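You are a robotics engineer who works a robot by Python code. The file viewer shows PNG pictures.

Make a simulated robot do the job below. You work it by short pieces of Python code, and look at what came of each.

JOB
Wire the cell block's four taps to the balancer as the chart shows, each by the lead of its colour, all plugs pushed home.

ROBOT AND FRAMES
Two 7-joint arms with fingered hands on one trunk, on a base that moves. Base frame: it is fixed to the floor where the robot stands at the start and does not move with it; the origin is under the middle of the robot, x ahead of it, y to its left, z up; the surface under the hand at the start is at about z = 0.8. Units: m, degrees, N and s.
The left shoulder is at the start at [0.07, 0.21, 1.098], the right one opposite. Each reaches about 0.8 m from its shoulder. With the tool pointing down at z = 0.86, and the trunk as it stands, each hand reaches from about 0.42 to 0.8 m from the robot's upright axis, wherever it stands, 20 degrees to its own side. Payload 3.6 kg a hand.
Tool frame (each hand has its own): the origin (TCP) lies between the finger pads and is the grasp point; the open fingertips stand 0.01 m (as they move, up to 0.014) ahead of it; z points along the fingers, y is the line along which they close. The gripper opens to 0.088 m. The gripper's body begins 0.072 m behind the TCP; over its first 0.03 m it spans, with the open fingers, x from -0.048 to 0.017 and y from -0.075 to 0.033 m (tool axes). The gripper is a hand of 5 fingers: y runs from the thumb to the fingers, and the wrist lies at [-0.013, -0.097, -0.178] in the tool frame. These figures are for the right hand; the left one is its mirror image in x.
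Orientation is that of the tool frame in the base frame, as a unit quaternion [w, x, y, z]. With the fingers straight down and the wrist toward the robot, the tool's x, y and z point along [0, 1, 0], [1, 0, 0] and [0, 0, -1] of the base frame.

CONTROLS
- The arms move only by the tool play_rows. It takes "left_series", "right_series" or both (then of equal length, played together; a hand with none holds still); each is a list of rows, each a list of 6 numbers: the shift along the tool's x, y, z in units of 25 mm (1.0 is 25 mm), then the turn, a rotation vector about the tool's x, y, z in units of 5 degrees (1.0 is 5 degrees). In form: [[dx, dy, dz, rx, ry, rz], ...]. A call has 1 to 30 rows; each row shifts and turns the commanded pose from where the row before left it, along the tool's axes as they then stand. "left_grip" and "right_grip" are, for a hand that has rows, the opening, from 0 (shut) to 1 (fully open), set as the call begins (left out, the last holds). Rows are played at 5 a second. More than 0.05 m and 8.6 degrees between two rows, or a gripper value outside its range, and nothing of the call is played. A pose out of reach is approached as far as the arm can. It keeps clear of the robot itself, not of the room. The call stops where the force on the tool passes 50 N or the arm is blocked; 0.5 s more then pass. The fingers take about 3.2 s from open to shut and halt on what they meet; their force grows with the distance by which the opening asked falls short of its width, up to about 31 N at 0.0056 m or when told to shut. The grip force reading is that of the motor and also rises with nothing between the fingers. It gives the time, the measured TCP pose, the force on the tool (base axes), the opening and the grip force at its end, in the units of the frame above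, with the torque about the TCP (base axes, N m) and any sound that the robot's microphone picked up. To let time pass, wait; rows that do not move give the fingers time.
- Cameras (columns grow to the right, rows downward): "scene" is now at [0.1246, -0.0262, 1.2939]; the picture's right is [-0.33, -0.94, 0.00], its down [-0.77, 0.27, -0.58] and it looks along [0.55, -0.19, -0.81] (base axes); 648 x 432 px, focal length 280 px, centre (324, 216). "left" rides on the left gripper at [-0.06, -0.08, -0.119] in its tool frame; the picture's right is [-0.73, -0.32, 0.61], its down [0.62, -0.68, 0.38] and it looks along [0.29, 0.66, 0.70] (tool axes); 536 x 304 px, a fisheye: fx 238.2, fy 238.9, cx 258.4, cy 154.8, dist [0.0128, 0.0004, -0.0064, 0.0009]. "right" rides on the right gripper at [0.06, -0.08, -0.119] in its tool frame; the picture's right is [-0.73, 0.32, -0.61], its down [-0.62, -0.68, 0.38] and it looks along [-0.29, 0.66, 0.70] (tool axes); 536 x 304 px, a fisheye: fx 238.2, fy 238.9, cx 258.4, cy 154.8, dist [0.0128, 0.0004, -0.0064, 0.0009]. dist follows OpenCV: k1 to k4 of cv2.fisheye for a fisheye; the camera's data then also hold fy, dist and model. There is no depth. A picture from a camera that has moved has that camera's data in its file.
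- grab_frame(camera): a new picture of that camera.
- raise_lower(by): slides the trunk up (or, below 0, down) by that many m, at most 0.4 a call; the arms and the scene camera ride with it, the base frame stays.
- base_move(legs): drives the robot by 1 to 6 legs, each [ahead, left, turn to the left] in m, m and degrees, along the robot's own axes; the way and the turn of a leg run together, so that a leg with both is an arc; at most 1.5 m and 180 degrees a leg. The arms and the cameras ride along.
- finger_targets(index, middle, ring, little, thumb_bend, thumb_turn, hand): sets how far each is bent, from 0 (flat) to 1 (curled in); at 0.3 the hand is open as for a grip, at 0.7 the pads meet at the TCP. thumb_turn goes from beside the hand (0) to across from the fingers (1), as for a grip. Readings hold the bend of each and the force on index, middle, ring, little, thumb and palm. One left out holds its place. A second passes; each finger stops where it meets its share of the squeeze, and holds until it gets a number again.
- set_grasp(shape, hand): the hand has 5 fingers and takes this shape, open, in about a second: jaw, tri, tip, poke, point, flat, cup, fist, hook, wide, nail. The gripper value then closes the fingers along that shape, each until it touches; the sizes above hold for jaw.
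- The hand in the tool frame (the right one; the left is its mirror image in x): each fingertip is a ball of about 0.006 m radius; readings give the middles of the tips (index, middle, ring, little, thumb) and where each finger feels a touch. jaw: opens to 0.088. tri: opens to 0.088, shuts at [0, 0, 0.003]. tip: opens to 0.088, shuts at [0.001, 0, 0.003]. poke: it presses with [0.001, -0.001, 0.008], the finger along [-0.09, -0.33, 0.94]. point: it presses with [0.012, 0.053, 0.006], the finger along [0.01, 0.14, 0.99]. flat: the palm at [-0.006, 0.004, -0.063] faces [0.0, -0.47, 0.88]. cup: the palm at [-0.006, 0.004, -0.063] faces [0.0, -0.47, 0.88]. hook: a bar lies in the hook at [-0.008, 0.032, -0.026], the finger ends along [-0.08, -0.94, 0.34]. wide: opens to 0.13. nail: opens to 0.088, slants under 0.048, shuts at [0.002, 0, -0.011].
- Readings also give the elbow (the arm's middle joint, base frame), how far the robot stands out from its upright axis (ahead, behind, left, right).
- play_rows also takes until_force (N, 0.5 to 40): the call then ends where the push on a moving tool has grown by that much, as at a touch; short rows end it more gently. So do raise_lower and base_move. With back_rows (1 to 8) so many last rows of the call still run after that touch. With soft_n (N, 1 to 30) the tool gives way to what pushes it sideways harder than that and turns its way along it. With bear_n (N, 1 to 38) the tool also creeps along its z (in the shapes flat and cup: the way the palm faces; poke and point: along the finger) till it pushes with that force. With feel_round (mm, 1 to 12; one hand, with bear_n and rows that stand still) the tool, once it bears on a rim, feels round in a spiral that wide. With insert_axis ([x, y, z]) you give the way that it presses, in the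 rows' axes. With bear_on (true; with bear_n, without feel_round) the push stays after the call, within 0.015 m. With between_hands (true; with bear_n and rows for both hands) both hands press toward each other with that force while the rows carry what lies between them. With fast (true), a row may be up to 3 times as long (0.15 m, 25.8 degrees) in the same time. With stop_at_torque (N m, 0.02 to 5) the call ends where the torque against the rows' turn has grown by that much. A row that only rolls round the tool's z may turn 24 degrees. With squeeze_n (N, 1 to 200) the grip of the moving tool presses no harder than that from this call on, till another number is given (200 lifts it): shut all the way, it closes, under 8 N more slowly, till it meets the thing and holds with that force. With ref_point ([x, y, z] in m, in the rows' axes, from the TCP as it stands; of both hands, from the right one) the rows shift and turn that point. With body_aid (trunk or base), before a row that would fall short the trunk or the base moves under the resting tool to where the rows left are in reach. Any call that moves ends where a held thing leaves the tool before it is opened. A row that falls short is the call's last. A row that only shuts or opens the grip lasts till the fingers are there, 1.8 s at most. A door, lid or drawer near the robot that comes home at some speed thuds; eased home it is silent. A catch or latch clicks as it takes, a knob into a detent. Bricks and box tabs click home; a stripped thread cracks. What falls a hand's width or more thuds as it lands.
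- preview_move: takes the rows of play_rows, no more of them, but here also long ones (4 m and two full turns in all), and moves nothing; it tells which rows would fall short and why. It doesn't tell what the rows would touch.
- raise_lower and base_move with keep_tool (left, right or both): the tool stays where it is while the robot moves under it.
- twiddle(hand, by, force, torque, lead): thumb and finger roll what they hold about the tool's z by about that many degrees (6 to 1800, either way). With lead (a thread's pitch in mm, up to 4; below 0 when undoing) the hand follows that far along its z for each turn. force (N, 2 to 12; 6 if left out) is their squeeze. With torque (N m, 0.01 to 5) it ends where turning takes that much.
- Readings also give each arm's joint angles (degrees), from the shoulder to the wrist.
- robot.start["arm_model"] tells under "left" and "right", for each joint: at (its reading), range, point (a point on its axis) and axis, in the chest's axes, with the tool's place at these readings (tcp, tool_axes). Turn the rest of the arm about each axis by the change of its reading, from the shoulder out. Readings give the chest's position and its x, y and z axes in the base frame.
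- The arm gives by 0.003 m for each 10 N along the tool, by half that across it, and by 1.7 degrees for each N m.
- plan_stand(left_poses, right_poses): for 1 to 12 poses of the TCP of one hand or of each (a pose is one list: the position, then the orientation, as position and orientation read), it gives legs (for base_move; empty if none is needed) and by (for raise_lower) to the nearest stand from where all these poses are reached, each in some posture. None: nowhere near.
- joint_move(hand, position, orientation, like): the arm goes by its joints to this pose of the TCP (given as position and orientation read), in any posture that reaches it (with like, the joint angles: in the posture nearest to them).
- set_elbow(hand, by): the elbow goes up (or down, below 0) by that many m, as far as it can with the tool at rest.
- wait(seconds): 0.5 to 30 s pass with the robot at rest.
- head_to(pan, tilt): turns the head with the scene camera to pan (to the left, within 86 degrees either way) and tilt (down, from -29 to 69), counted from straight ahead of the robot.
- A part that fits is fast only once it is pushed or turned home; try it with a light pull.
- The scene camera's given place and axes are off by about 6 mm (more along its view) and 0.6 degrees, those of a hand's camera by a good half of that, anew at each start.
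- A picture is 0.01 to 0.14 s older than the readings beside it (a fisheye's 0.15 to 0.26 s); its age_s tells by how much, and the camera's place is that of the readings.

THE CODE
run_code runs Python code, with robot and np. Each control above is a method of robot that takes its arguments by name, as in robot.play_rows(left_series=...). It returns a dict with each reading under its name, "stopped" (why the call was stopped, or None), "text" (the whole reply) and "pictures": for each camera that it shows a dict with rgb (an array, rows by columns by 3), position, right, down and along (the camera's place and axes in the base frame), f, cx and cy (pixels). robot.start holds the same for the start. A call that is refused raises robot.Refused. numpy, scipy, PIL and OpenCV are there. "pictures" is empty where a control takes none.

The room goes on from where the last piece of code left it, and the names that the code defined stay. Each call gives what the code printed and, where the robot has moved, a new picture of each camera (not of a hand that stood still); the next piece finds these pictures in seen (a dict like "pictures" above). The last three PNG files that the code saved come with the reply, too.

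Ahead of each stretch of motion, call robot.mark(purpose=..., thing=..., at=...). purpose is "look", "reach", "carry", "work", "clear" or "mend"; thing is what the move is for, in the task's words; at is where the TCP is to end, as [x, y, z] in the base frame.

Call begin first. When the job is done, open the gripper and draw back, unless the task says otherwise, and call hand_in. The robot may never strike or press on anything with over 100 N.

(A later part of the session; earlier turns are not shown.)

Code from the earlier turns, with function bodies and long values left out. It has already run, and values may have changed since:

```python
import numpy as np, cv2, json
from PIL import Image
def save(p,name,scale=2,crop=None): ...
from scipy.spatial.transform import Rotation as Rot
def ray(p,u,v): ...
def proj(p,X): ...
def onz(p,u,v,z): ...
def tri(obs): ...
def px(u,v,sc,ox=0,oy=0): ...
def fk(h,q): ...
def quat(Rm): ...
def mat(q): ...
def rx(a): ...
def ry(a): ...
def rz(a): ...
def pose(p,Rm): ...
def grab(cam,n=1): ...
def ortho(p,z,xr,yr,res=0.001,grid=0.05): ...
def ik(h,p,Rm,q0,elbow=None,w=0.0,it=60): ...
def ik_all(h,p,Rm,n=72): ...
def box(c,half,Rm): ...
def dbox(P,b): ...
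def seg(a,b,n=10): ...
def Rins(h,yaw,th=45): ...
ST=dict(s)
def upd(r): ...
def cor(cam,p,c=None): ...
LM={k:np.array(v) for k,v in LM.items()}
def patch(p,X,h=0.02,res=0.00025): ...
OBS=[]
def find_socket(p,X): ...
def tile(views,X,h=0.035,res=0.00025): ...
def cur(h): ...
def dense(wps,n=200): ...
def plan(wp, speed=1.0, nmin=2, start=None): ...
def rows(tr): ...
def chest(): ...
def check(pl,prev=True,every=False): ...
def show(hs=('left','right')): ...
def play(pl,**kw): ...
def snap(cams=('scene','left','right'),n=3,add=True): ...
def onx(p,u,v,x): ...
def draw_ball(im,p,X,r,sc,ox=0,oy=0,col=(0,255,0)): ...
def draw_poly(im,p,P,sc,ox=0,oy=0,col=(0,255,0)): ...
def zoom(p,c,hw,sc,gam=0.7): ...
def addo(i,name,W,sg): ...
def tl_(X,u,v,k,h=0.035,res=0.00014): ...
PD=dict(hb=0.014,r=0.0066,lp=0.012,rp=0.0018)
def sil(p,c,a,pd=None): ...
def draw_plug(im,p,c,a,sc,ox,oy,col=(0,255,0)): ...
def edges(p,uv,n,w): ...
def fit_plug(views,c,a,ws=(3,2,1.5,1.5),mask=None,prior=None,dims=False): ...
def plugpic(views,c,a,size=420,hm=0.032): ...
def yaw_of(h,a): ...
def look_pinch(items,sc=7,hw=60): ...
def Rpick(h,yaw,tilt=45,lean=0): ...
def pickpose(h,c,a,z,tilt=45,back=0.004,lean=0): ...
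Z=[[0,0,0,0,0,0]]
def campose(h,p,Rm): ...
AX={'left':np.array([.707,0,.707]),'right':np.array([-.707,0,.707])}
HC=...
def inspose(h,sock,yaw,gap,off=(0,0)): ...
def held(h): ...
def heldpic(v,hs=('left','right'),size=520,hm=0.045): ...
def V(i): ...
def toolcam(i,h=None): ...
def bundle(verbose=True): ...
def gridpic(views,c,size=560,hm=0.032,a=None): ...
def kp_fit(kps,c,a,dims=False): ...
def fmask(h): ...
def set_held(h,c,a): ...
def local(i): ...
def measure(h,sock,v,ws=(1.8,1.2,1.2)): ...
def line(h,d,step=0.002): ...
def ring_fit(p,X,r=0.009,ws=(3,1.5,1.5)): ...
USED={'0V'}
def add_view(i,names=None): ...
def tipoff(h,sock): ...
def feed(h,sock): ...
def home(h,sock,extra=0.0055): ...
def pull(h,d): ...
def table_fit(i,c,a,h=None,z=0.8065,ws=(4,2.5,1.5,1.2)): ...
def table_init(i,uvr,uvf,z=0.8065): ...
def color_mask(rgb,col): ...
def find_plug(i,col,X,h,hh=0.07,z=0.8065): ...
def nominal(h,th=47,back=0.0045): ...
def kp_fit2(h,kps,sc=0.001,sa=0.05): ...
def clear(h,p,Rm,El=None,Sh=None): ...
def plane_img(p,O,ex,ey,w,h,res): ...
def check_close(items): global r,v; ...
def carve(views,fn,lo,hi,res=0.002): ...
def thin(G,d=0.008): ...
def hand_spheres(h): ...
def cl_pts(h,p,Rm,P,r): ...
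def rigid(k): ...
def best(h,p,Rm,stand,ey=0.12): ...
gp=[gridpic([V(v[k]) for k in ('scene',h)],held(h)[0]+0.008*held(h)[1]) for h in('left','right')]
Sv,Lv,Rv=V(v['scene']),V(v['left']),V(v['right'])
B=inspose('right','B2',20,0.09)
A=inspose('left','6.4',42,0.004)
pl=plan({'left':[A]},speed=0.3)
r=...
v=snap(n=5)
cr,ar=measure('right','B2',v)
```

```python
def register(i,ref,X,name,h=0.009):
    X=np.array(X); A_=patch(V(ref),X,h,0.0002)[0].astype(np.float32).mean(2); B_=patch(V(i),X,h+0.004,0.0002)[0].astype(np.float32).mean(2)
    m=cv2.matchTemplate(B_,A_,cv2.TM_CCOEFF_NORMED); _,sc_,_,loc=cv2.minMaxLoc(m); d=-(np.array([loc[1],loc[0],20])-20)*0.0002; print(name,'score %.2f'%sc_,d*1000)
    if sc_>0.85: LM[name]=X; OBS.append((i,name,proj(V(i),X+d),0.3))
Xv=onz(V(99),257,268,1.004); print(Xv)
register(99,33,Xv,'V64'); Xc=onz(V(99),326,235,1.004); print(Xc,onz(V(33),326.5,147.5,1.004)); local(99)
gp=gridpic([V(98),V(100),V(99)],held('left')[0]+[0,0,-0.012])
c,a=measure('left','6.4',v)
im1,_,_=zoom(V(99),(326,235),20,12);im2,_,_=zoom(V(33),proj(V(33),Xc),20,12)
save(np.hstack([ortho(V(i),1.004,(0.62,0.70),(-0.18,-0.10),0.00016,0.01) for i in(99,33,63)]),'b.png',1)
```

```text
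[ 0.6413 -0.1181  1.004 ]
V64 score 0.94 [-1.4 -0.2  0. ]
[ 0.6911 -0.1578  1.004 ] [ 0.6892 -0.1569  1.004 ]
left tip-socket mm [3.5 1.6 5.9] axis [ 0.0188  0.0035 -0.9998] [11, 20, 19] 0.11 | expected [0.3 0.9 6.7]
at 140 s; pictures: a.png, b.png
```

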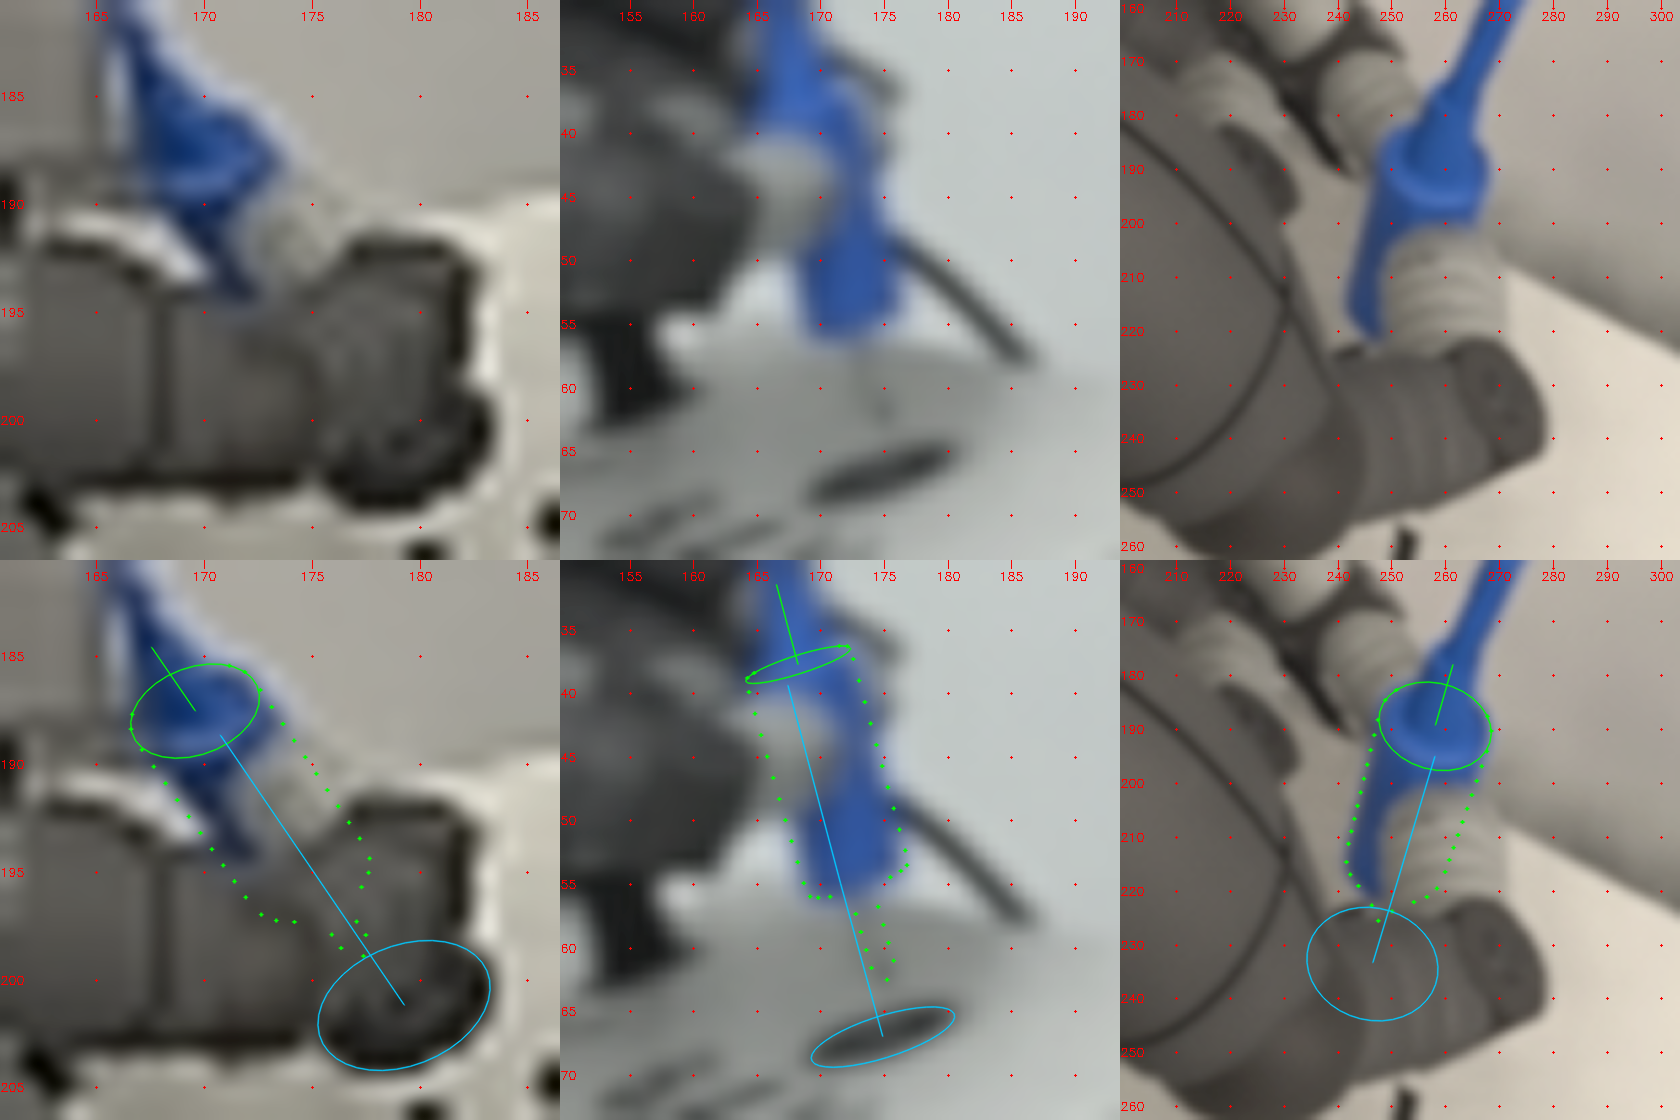

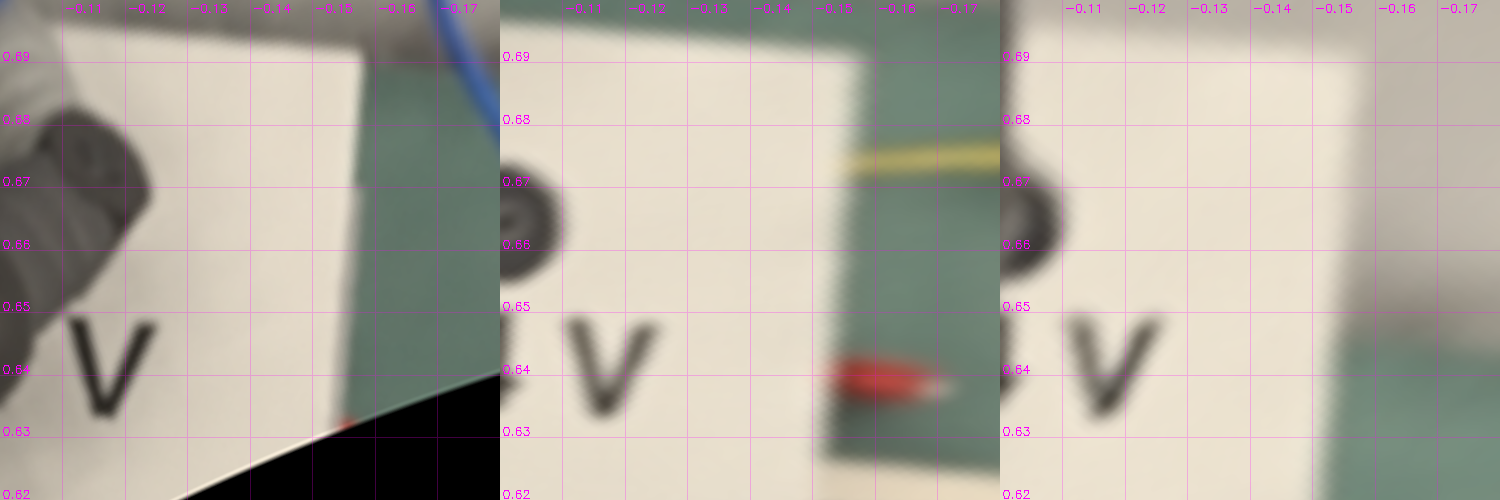

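```python
vB=dict(v)
set_held('left',c+[-0.0002,0,0],a)
robot.mark(purpose='work',thing='blue plug into 6.4 V',at=[0.670,-0.104,1.017])
def feed(h,sock):
    o=tipoff(h,sock); p,Rm=cur(h); p1=p+[-o[0],-o[1],-min(0.002,max(o[2]-0.003,0))]; end=p+[-o[0],-o[1],-o[2]-0.0065]
    n=int(np.ceil((p1[2]-end[2])/0.0016)); tr=[(p,Rm),(p1,Rm)]+[(p1+(end-p1)*i/n,Rm) for i in range(1,n+1)]
    r=play({h:tr},until_force=4,squeeze_n=25); o=tipoff(h,sock); print('tip now',(o*1000).round(1)); return o
o=feed('left','6.4')
if o[2]<-0.0035: r=home('left','6.4',extra=0.005)
v=snap(n=3,add=False); c,a=measure('left','6.4',v,ws=(2.5,1.5,1.2))
```

```text
t 142.6 stopped: stopped in row 8 (left hand): the force on the tool changed by as much as was asked; the commanded pose now lies on the row's line, as far along as the tool got {'stopped in row 8 (left hand)': "the force on the tool changed by as much as was asked; the commanded pose now lies on the row's line, as far along as the tool got"} chest z 1.3224
left miss mm [-0.6 -1.4  2.9] deg 0.00
left [ 0.6692 -0.1052  1.0276] F [0.0, -1.0, 0.8] M [0.02, 0.05, 0.02] open 0.0041 gf 24.8 ff [22.6, 0.0, 0.0, 0.1, 22.0, 0.0] 
   idx [-0.0034  0.0075 -0.0093] thb [-0.0018 -0.0116 -0.0115] mid world [ 0.6632 -0.1019  1.0361] q [ 62.  46. -89. 101.   2. -58. 153.] elb [0.35 0.18 1.21] [(0.026, 'palm', 'block'), (0.04, 'index', 'block')]
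tip now [-0.6 -1.4 -3.6]
t 144.6 stopped: None {'heard': 'snap'} chest z 1.3221
left miss mm [0.2 1.1 2.9] deg 0.26
left [ 0.6694 -0.1041  1.0156] F [1.9, -0.2, 12.8] M [0.17, 0.14, 0.02] open 0.0046 gf 25.0 ff [25.8, 0.0, 0.1, 1.6, 24.5, 0.0] 
   idx [-0.0031  0.0081 -0.0098] thb [-0.0024 -0.012  -0.0108] mid world [ 0.6635 -0.1009  1.0241] q [ 61.  44. -89.  99.   0. -57. 153.] elb [0.35 0.17 1.21] [(0.014, 'palm', 'block'), (0.028, 'index', 'block')]
touch [[-0.0006, 0.0056, -0.0077], None, None, [0.0408, 0.0085, -0.0349], [-0.0028, -0.008, -0.009]] tip now [ -0.3  -0.2 -15.6]
left tip-socket mm [ -0.6   0.  -14.9] axis [-0.049  -0.0045 -0.9988] [14, 19, 20] 0.14 | expected [ -0.3  -0.2 -15.6]
at 145 s; pictures: scene, left, a.png
```

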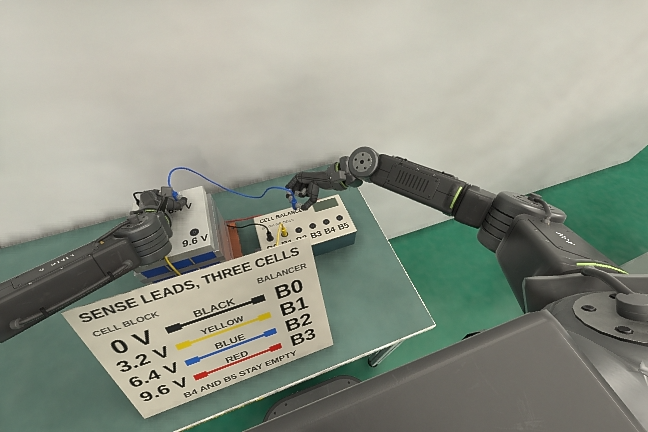

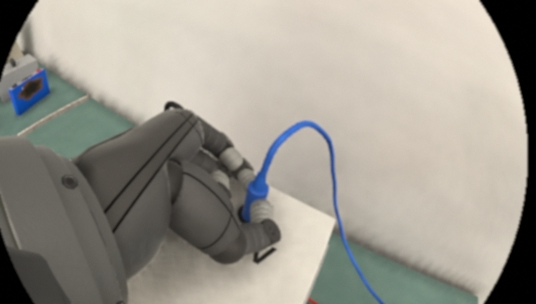

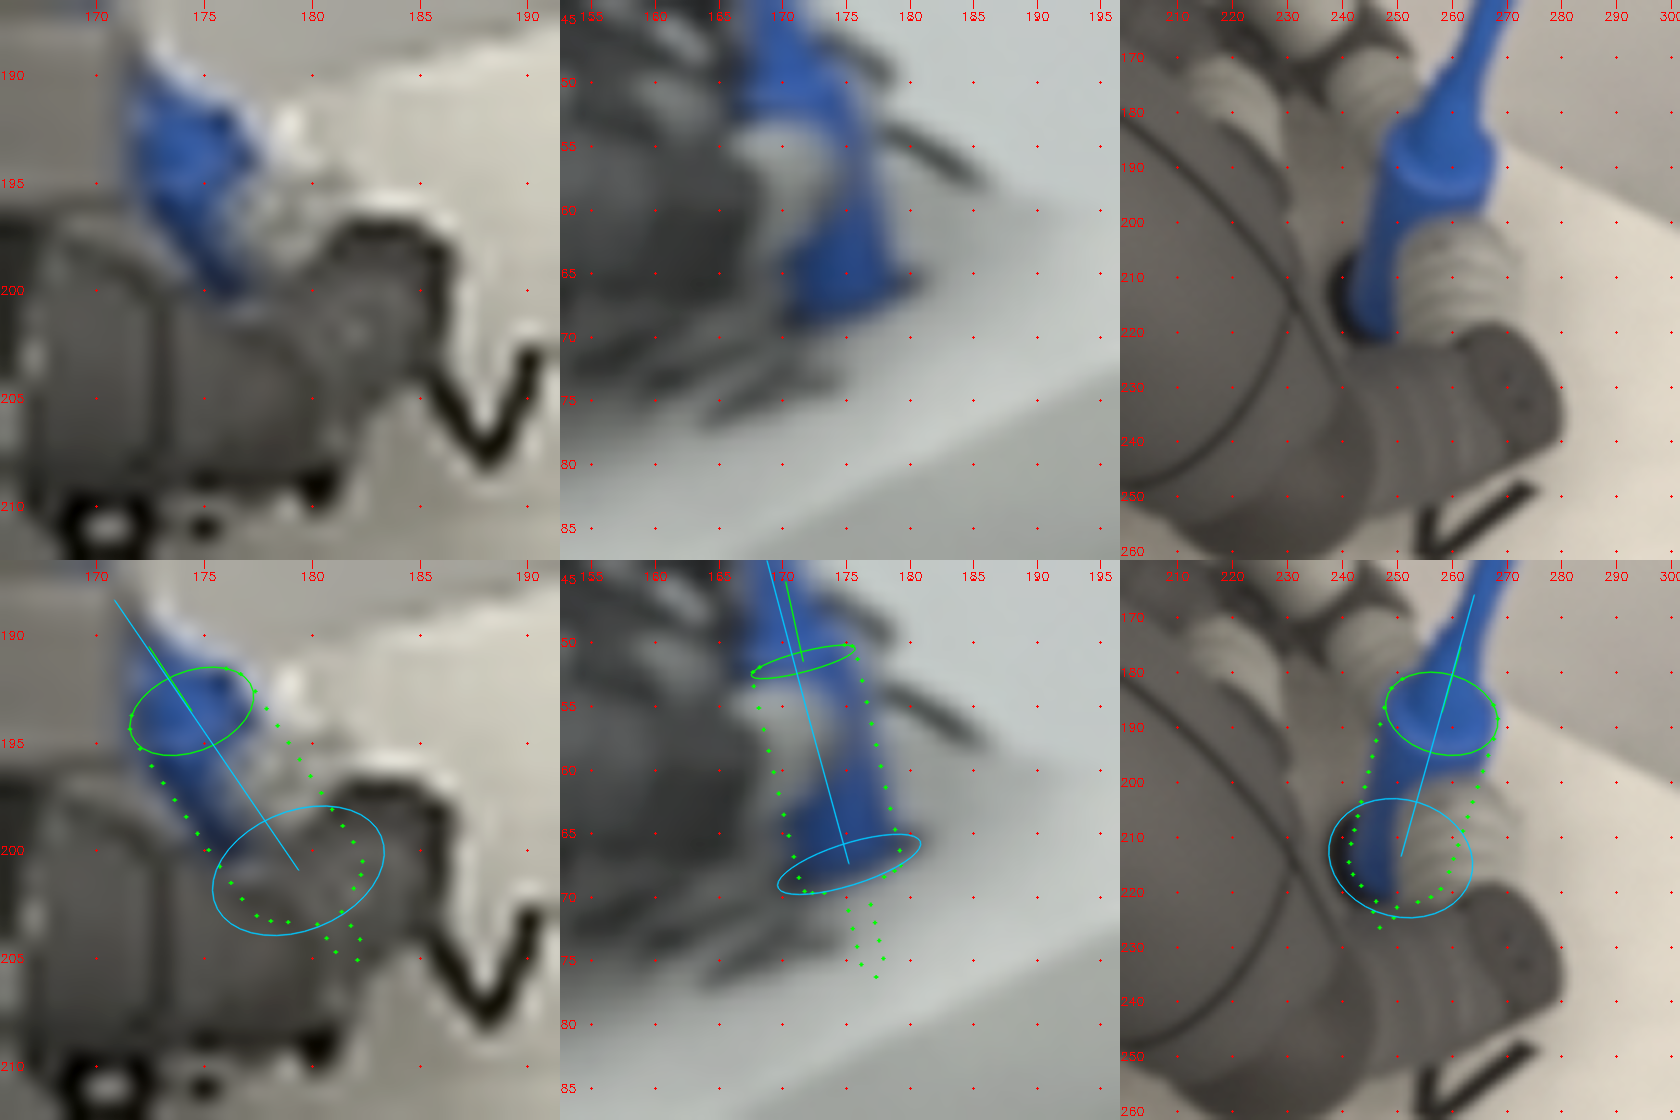

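```python
f,dz=pull('left',0.0068); USED.add('6.4')
if f<-0.9 and dz<0.004:
    c0,a0=held('right'); set_held('right',(cr+c0)/2,ar+a0)
    robot.mark(purpose='clear',thing='blue plug in 6.4 V',at=[0.61,-0.02,1.16])
    r=upd(robot.play_rows(left_series=Z,left_grip=0.024/0.088))
    p1,Rl=cur('left'); u=rz(42)@[0,1,0]
    B=inspose('right','B2',20,0.005)
    robot.mark(purpose='carry',thing='blue plug to B2',at=[float(x) for x in B[0]])
    pl=plan({'left':[(p1+0.022*u+[0,0,0.045],Rl),([0.635,-0.06,1.125],Rpick('left',25,-44)),([0.61,-0.02,1.16],Rpick('left',-10,-30))],'right':[(B[0]+[0,0,0.07],B[1]),(B[0]+[0,0,0.04],B[1]),B]},speed=0.7)
    check(pl,prev=False); r=play(pl)
    v=snap(n=5); c,a=measure('right','B2',v)
```

```text
t 146.0 stopped: None {'left_mean force': [-0.38, -2.53, -0.29], 'right_mean force': [0.04, -0.56, -0.33]} chest z 1.3217
left miss mm [ 0.1  0.3 -6.3] deg 0.20
left [ 0.6695 -0.1038  1.0161] F [-1.0, -2.4, -2.1] M [0.06, 0.03, 0.06] open 0.0039 gf 25.2 ff [22.3, 0.0, 0.1, 0.0, 24.2, 0.1] 
   idx [-0.0031  0.0087 -0.0086] thb [-0.0024 -0.012  -0.0108] mid world [ 0.6642 -0.1007  1.0243] q [ 61.  45. -89. 100.   0. -57. 153.] elb [0.34 0.17 1.21] [(0.015, 'palm', 'block'), (0.028, 'index', 'block')]
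rose mm 0.5
at 146 s; pictures: scene
```

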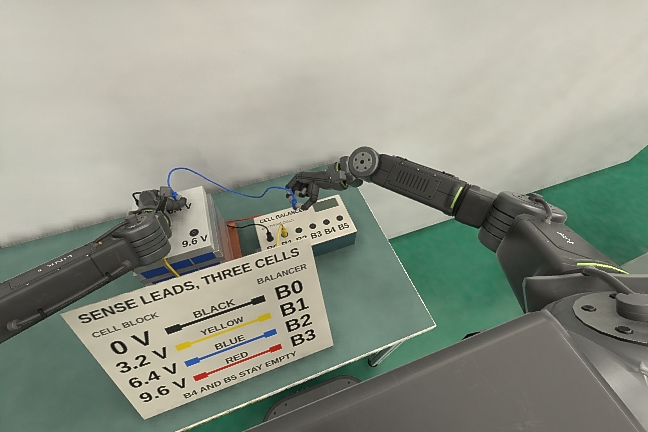

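```python
def restF(h,n=8):
    F=[robot.grab_frame(camera=h).get(h+'_contact_force') for i in range(n)]
    return np.mean(F,0) if F[0] is not None else None
F=restF('left'); print(F)
if F is None:
    r=upd(robot.wait(seconds=0.5)); F=r.get('left_mean force',r['left_contact_force']); print(F)
f=F[2]
if f>-1.0: f,dz=pull('left',0.0012)
if f<-0.9 and dz<0.004:
    c0,a0=held('right'); set_held('right',(cr+c0)/2,ar+a0)
    robot.mark(purpose='clear',thing='blue plug in 6.4 V',at=[0.61,-0.02,1.16])
    r=upd(robot.play_rows(left_series=Z,left_grip=0.024/0.088))
    p1,Rl=cur('left'); u=rz(42)@[0,1,0]
    B=inspose('right','B2',20,0.005)
    robot.mark(purpose='carry',thing='blue plug to B2',at=[float(x) for x in B[0]])
    pl=plan({'left':[(p1+0.022*u+[0,0,0.045],Rl),([0.635,-0.06,1.125],Rpick('left',25,-44)),([0.61,-0.02,1.16],Rpick('left',-10,-30))],'right':[(B[0]+[0,0,0.07],B[1]),(B[0]+[0,0,0.04],B[1]),B]},speed=0.7)
    check(pl,prev=False); r=play(pl)
    v=snap(n=5); c,a=measure('right','B2',v)
```

```text
None
[0.34, -2.49, -1.83]
left 18 rows; end q [ 93.  68. -96. 102.  94. -40.  38.] elbow [0.29 0.26 1.33] err 0.0000 [((0.016, 0), ('palm', 'block')), ((0.029, 0), ('index', 'block')), ((0.034, 0), ('fore', 'chart')), ((0.034, 0), ('wrist', 'block'))]
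right 18 rows; end q [ 37.  32. -56.  65. 111. -42. -20.] elbow [ 0.24 -0.58  1.12] err 0.0000 [((0.038, 18), ('palm', 'bal')), ((0.048, 18), ('index', 'bal')), ((0.058, 18), ('wrist', 'bal')), ((0.092, 8), ('cam', 'chart'))]
t 152.9 stopped: None {} chest z 1.3218
left miss mm [0.6 0.6 1. ] deg 0.51
right miss mm [ 1.7  1.1 -0.7] deg 0.24
left [ 0.6106 -0.0194  1.161 ] F [0.5, 0.5, -0.4] M [-0.02, -0.02, 0.02] open 0.0239 gf 0.0 ff [0.0, 0.0, 0.1, 0.0, 0.0, 0.1] 
   idx [-0.0019  0.0177 -0.0114] thb [-0.0011 -0.0179 -0.0115] mid world [ 0.6113 -0.0149  1.1716] q [ 92.  69. -95. 103.  94. -40.  38.] elb [0.29 0.26 1.32] [(0.18, 'index', 'block'), (0.186, 'palm', 'block')]
right [ 0.5561 -0.3406  0.9012] F [-1.0, 0.0, 0.2] M [-0.02, 0.05, -0.01] open 0.0067 gf 4.6 ff [4.8, 0.0, 0.0, 0.1, 4.7, 0.0] 
   idx [ 0.0025  0.0093 -0.01  ] thb [ 0.0018 -0.0134 -0.0117] mid world [ 0.5561 -0.3474  0.9102] q [ 37.  33. -55.  66. 110. -42. -19.] elb [ 0.24 -0.58  1.12] [(0.038, 'palm', 'bal'), (0.047, 'index', 'bal')]
view 104 scene ['9.6', 'B2', 'B4', 'B5']
view 105 left ['9.6']
view 106 right ['B3*[-0.1  0.2]', 'B4*[-0.1  0.3]']
right tip-socket mm [2.3 0.2 4.2] axis [ 0.0165  0.0004 -0.9999] [18, 27, 19] 0.14 | expected [1.7 1.  4.4]
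at 153 s; pictures: scene, right, left, a.png
```

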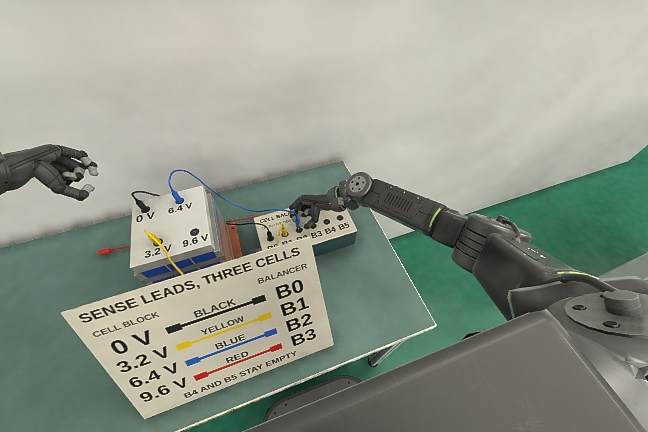

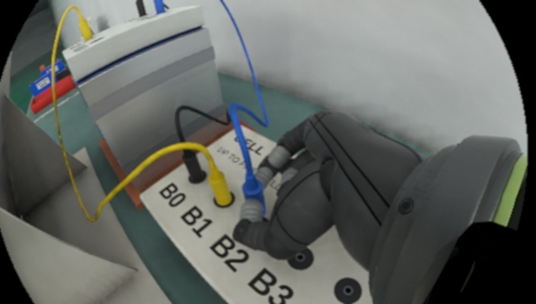

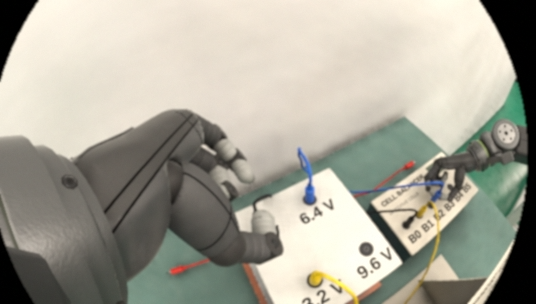

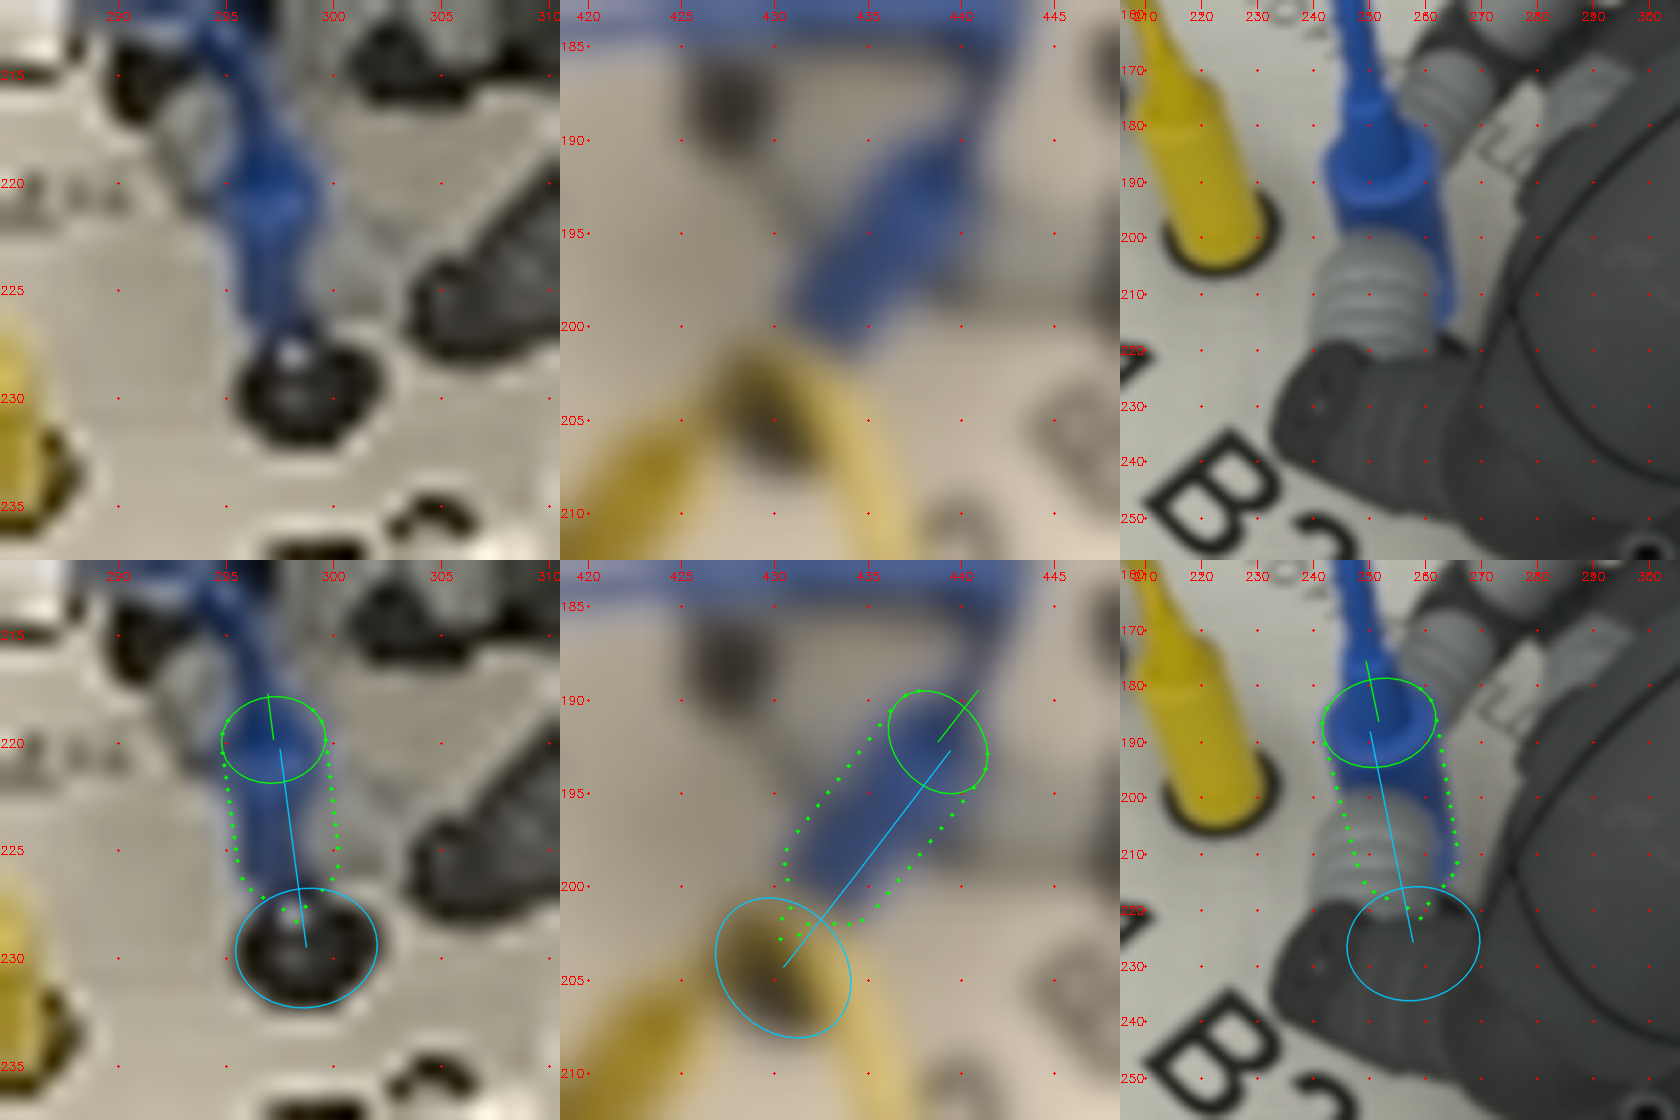

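```python
c0,a0=held('right'); set_held('right',c*0.75+c0*0.25,a*0.75+a0*0.25)
robot.mark(purpose='work',thing='blue plug into B2',at=[0.554,-0.341,0.883])
o=feed('right','B2')
if o[2]<-0.003:
    r=home('right','B2',extra=0.005)
    if r.get('heard'): f,dz=pull('right',0.0068)
v=snap(n=3,add=False); c,a=measure('right','B2',v,ws=(2,1.5,1.2))
```

```text
t 154.8 stopped: stopped in row 6 (right hand): the force on the tool changed by as much as was asked; the commanded pose now lies on the row's line, as far along as the tool got {'stopped in row 6 (right hand)': "the force on the tool changed by as much as was asked; the commanded pose now lies on the row's line, as far along as the tool got"} chest z 1.3217
right miss mm [-0.6 -0.4  7.3] deg 0.00
right [ 0.5533 -0.3414  0.8978] F [0.1, 0.7, -0.5] M [0.0, 0.04, 0.04] open 0.0057 gf 14.8 ff [13.9, 0.1, 0.1, 0.0, 13.7, 0.0] 
   idx [ 0.0034  0.0083 -0.0098] thb [ 0.0046 -0.0119 -0.011 ] mid world [ 0.553  -0.3466  0.9078] q [ 36.  32. -55.  66. 110. -42. -20.] elb [ 0.24 -0.58  1.11] [(0.034, 'palm', 'bal'), (0.044, 'index', 'bal')]
tip now [-0.6 -0.4  0.8]
right tip-socket mm [-0.2 -2.   1.2] axis [-0.0384 -0.1239 -0.9915] [18, 23, 19] 0.12 | expected [-0.6 -0.4  0.8]
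at 156 s; pictures: scene, right, a.png
```

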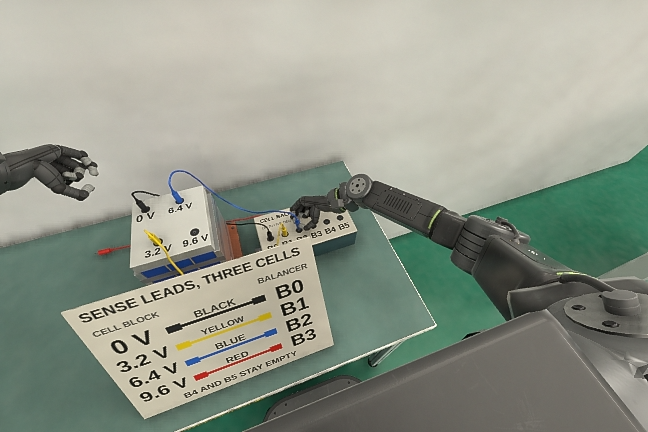

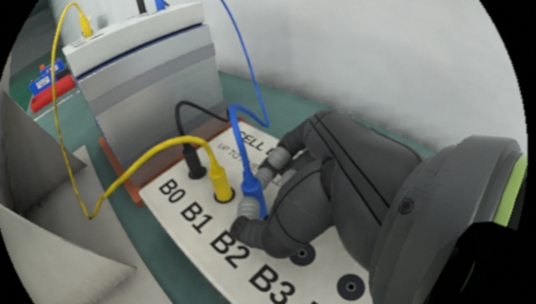

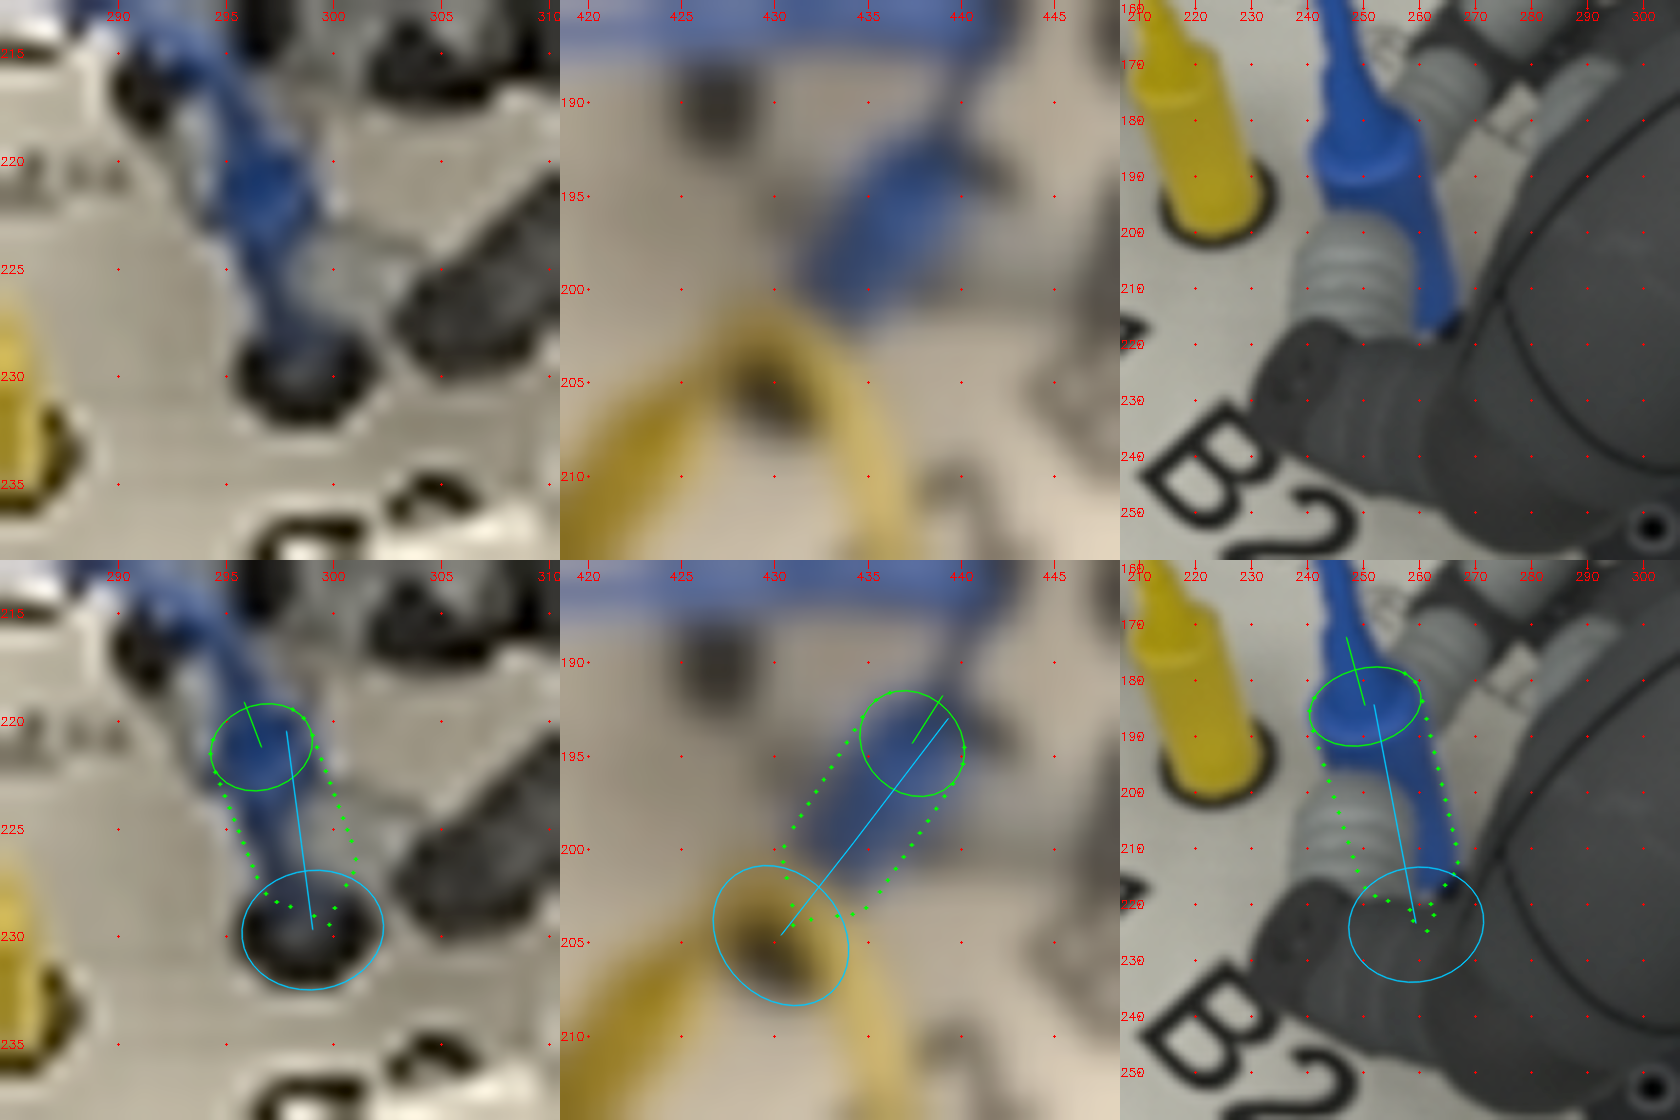

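```python
OBS[:]=[o for o in OBS if not(o[0]==104 and o[1]=='B2')]
v=snap(n=8,add=False)
for i in v.values(): print(add_view(i,['9.6','B3','B4','B5']))
set_held('right',c,a); c,a=measure('right','B2',v,ws=(1.5,1.2,1.2)); print(HC,AX)
p=V(v['right']); im,ox,oy=zoom(p,(285,235),75,6,0.6); t=np.linspace(0,2*np.pi,40)
for k in('B1','B2','B3','B4'):
    for rr in(0.009,0.002): draw_poly(im,p,LM[k]+rr*np.c_[np.cos(t),np.sin(t),0*t],6,ox,oy,(0,200,255))
save(im,'b.png',1)
```

```text
[('9.6', 0), ('B4', 0), ('B5', 0)]
[('9.6', 0)]
[('B3*[1.  0.9]', 0), ('B4', 0)]
right tip-socket mm [-0.8 -2.6  0.5] axis [-0.0392 -0.1246 -0.9914] [20, 23, 18] 0.12 | expected [-0.2 -2.   1.2]
{'left': array([ 0.0039, -0.0021, -0.0052]), 'right': array([-0.0008, -0.0012, -0.0049])} {'left': array([ 0.7755, -0.0086,  0.6312]), 'right': array([-0.7897, -0.1036,  0.6047])}
at 156 s; pictures: a.png, b.png
```

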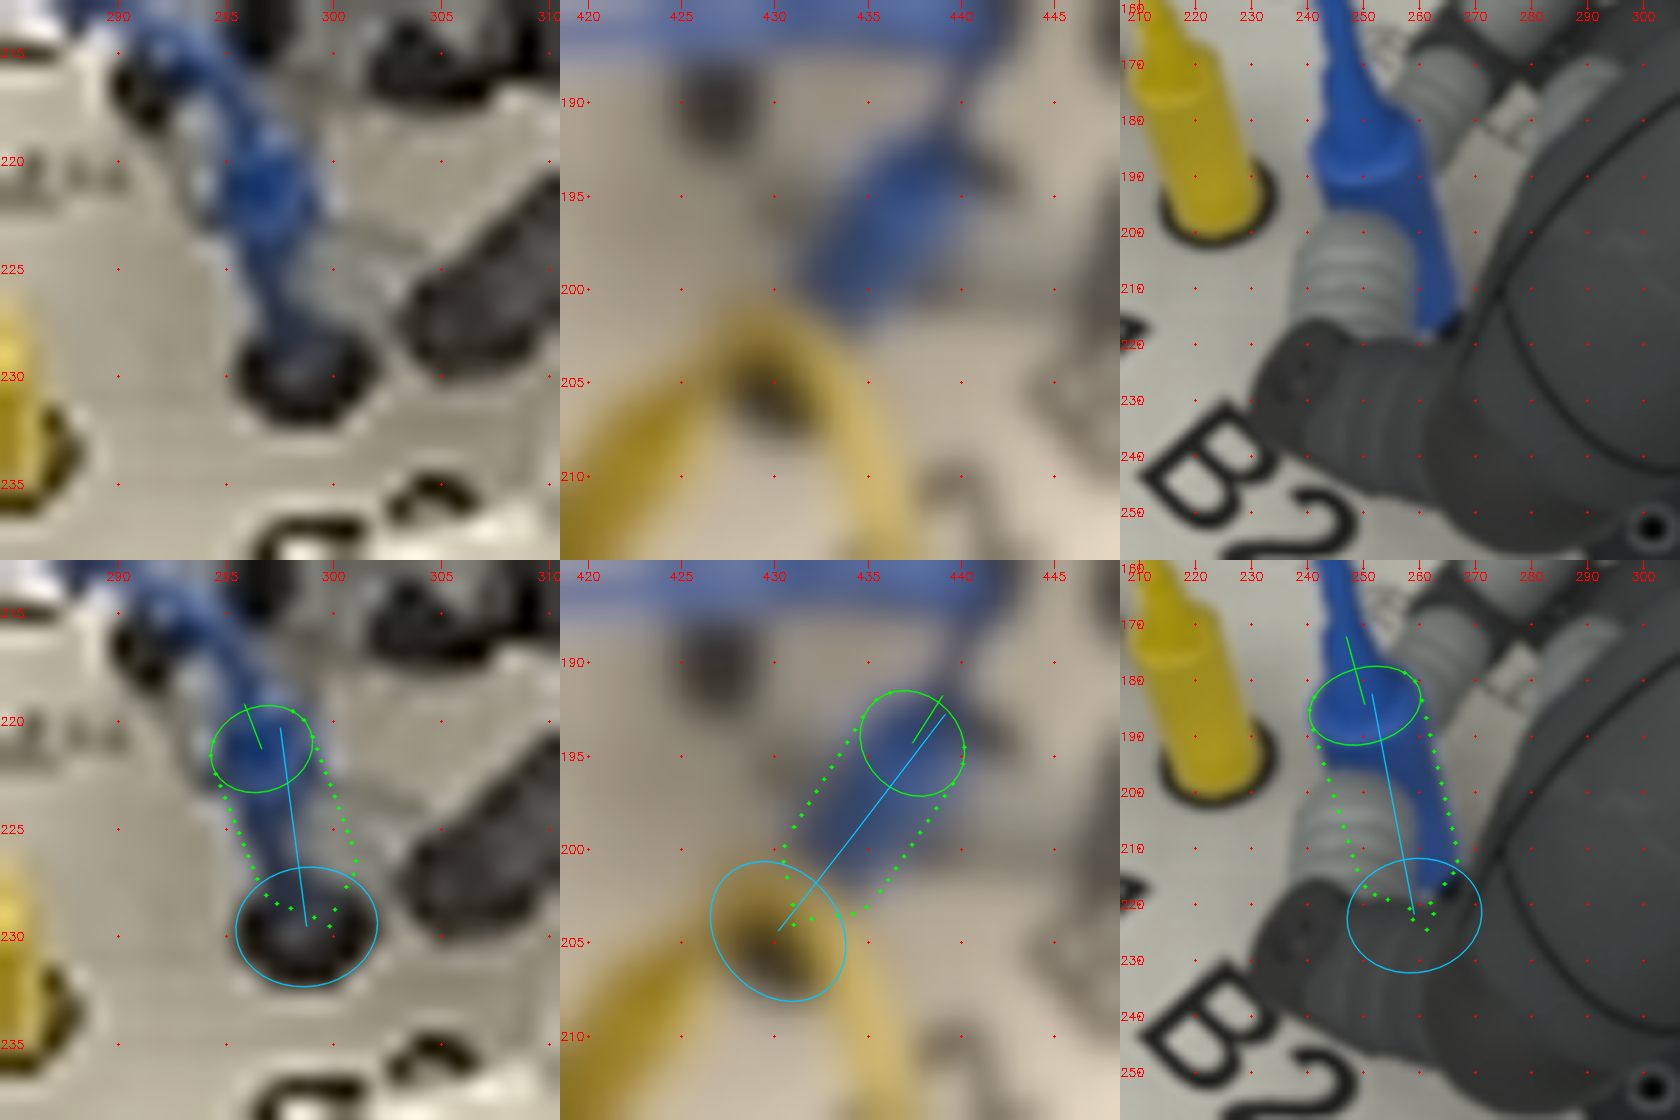

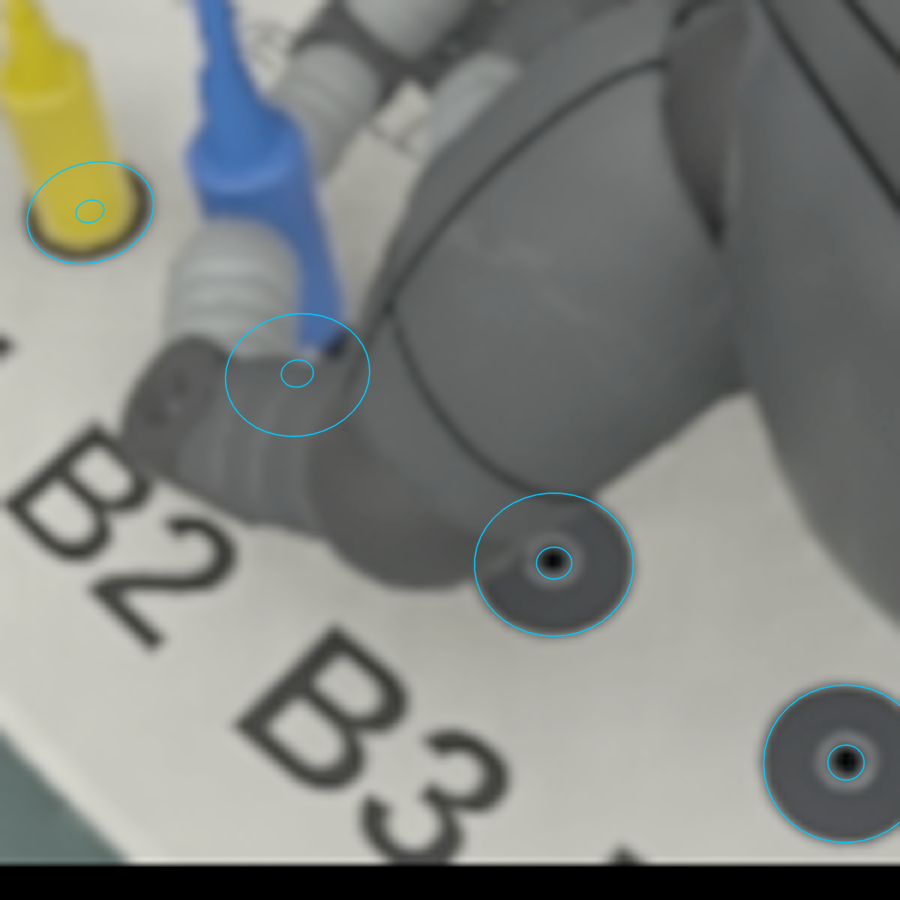

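```python
set_held('right',c,a)
robot.mark(purpose='mend',thing='blue plug off the rim and over B2',at=[0.554,-0.340,0.899])
p2,Rr=cur('right'); w=np.cross(a,[0,0,-1.]); Rn=Rot.from_rotvec(w*0.5).as_matrix()@Rr; tipT=HC['right']+AX['right']*(PD['hb']+PD['lp'])
pn=LM['B2']+[0,0,0.0025]-Rn@tipT
r=play({'right':[(p2,Rr),(p2+[0,0,0.0022],Rr),((p2+[0,0,0.0022]+pn)/2,Rot.from_rotvec(w*0.25).as_matrix()@Rr),(pn,Rn)]})
v=snap(n=6,add=False)
for i in v.values(): add_view(i,['9.6','B3','B4','B5'])
c,a=measure('right','B2',v)
```

```text
t 157.1 stopped: None {} chest z 1.3218
right miss mm [-1.6 -0.1 -1. ] deg 0.46
right [ 0.552  -0.3404  0.8993] F [0.2, -0.4, 0.6] M [-0.01, -0.01, -0.02] open 0.0052 gf 11.3 ff [11.2, 0.1, 0.1, 0.0, 11.4, 0.0] 
   idx [ 0.003   0.0078 -0.0087] thb [ 0.0042 -0.0124 -0.0112] mid world [ 0.551  -0.3463  0.9083] q [ 34.  31. -51.  64. 114. -44. -26.] elb [ 0.24 -0.57  1.11] [(0.033, 'palm', 'bal'), (0.046, 'index', 'bal')]
right tip-socket mm [-0.1 -0.8  2.4] axis [ 0.0077 -0.0588 -0.9982] [19, 20, 20] 0.13 | expected [-1.4 -0.   1.5]
at 157 s; pictures: scene, right, a.png
```

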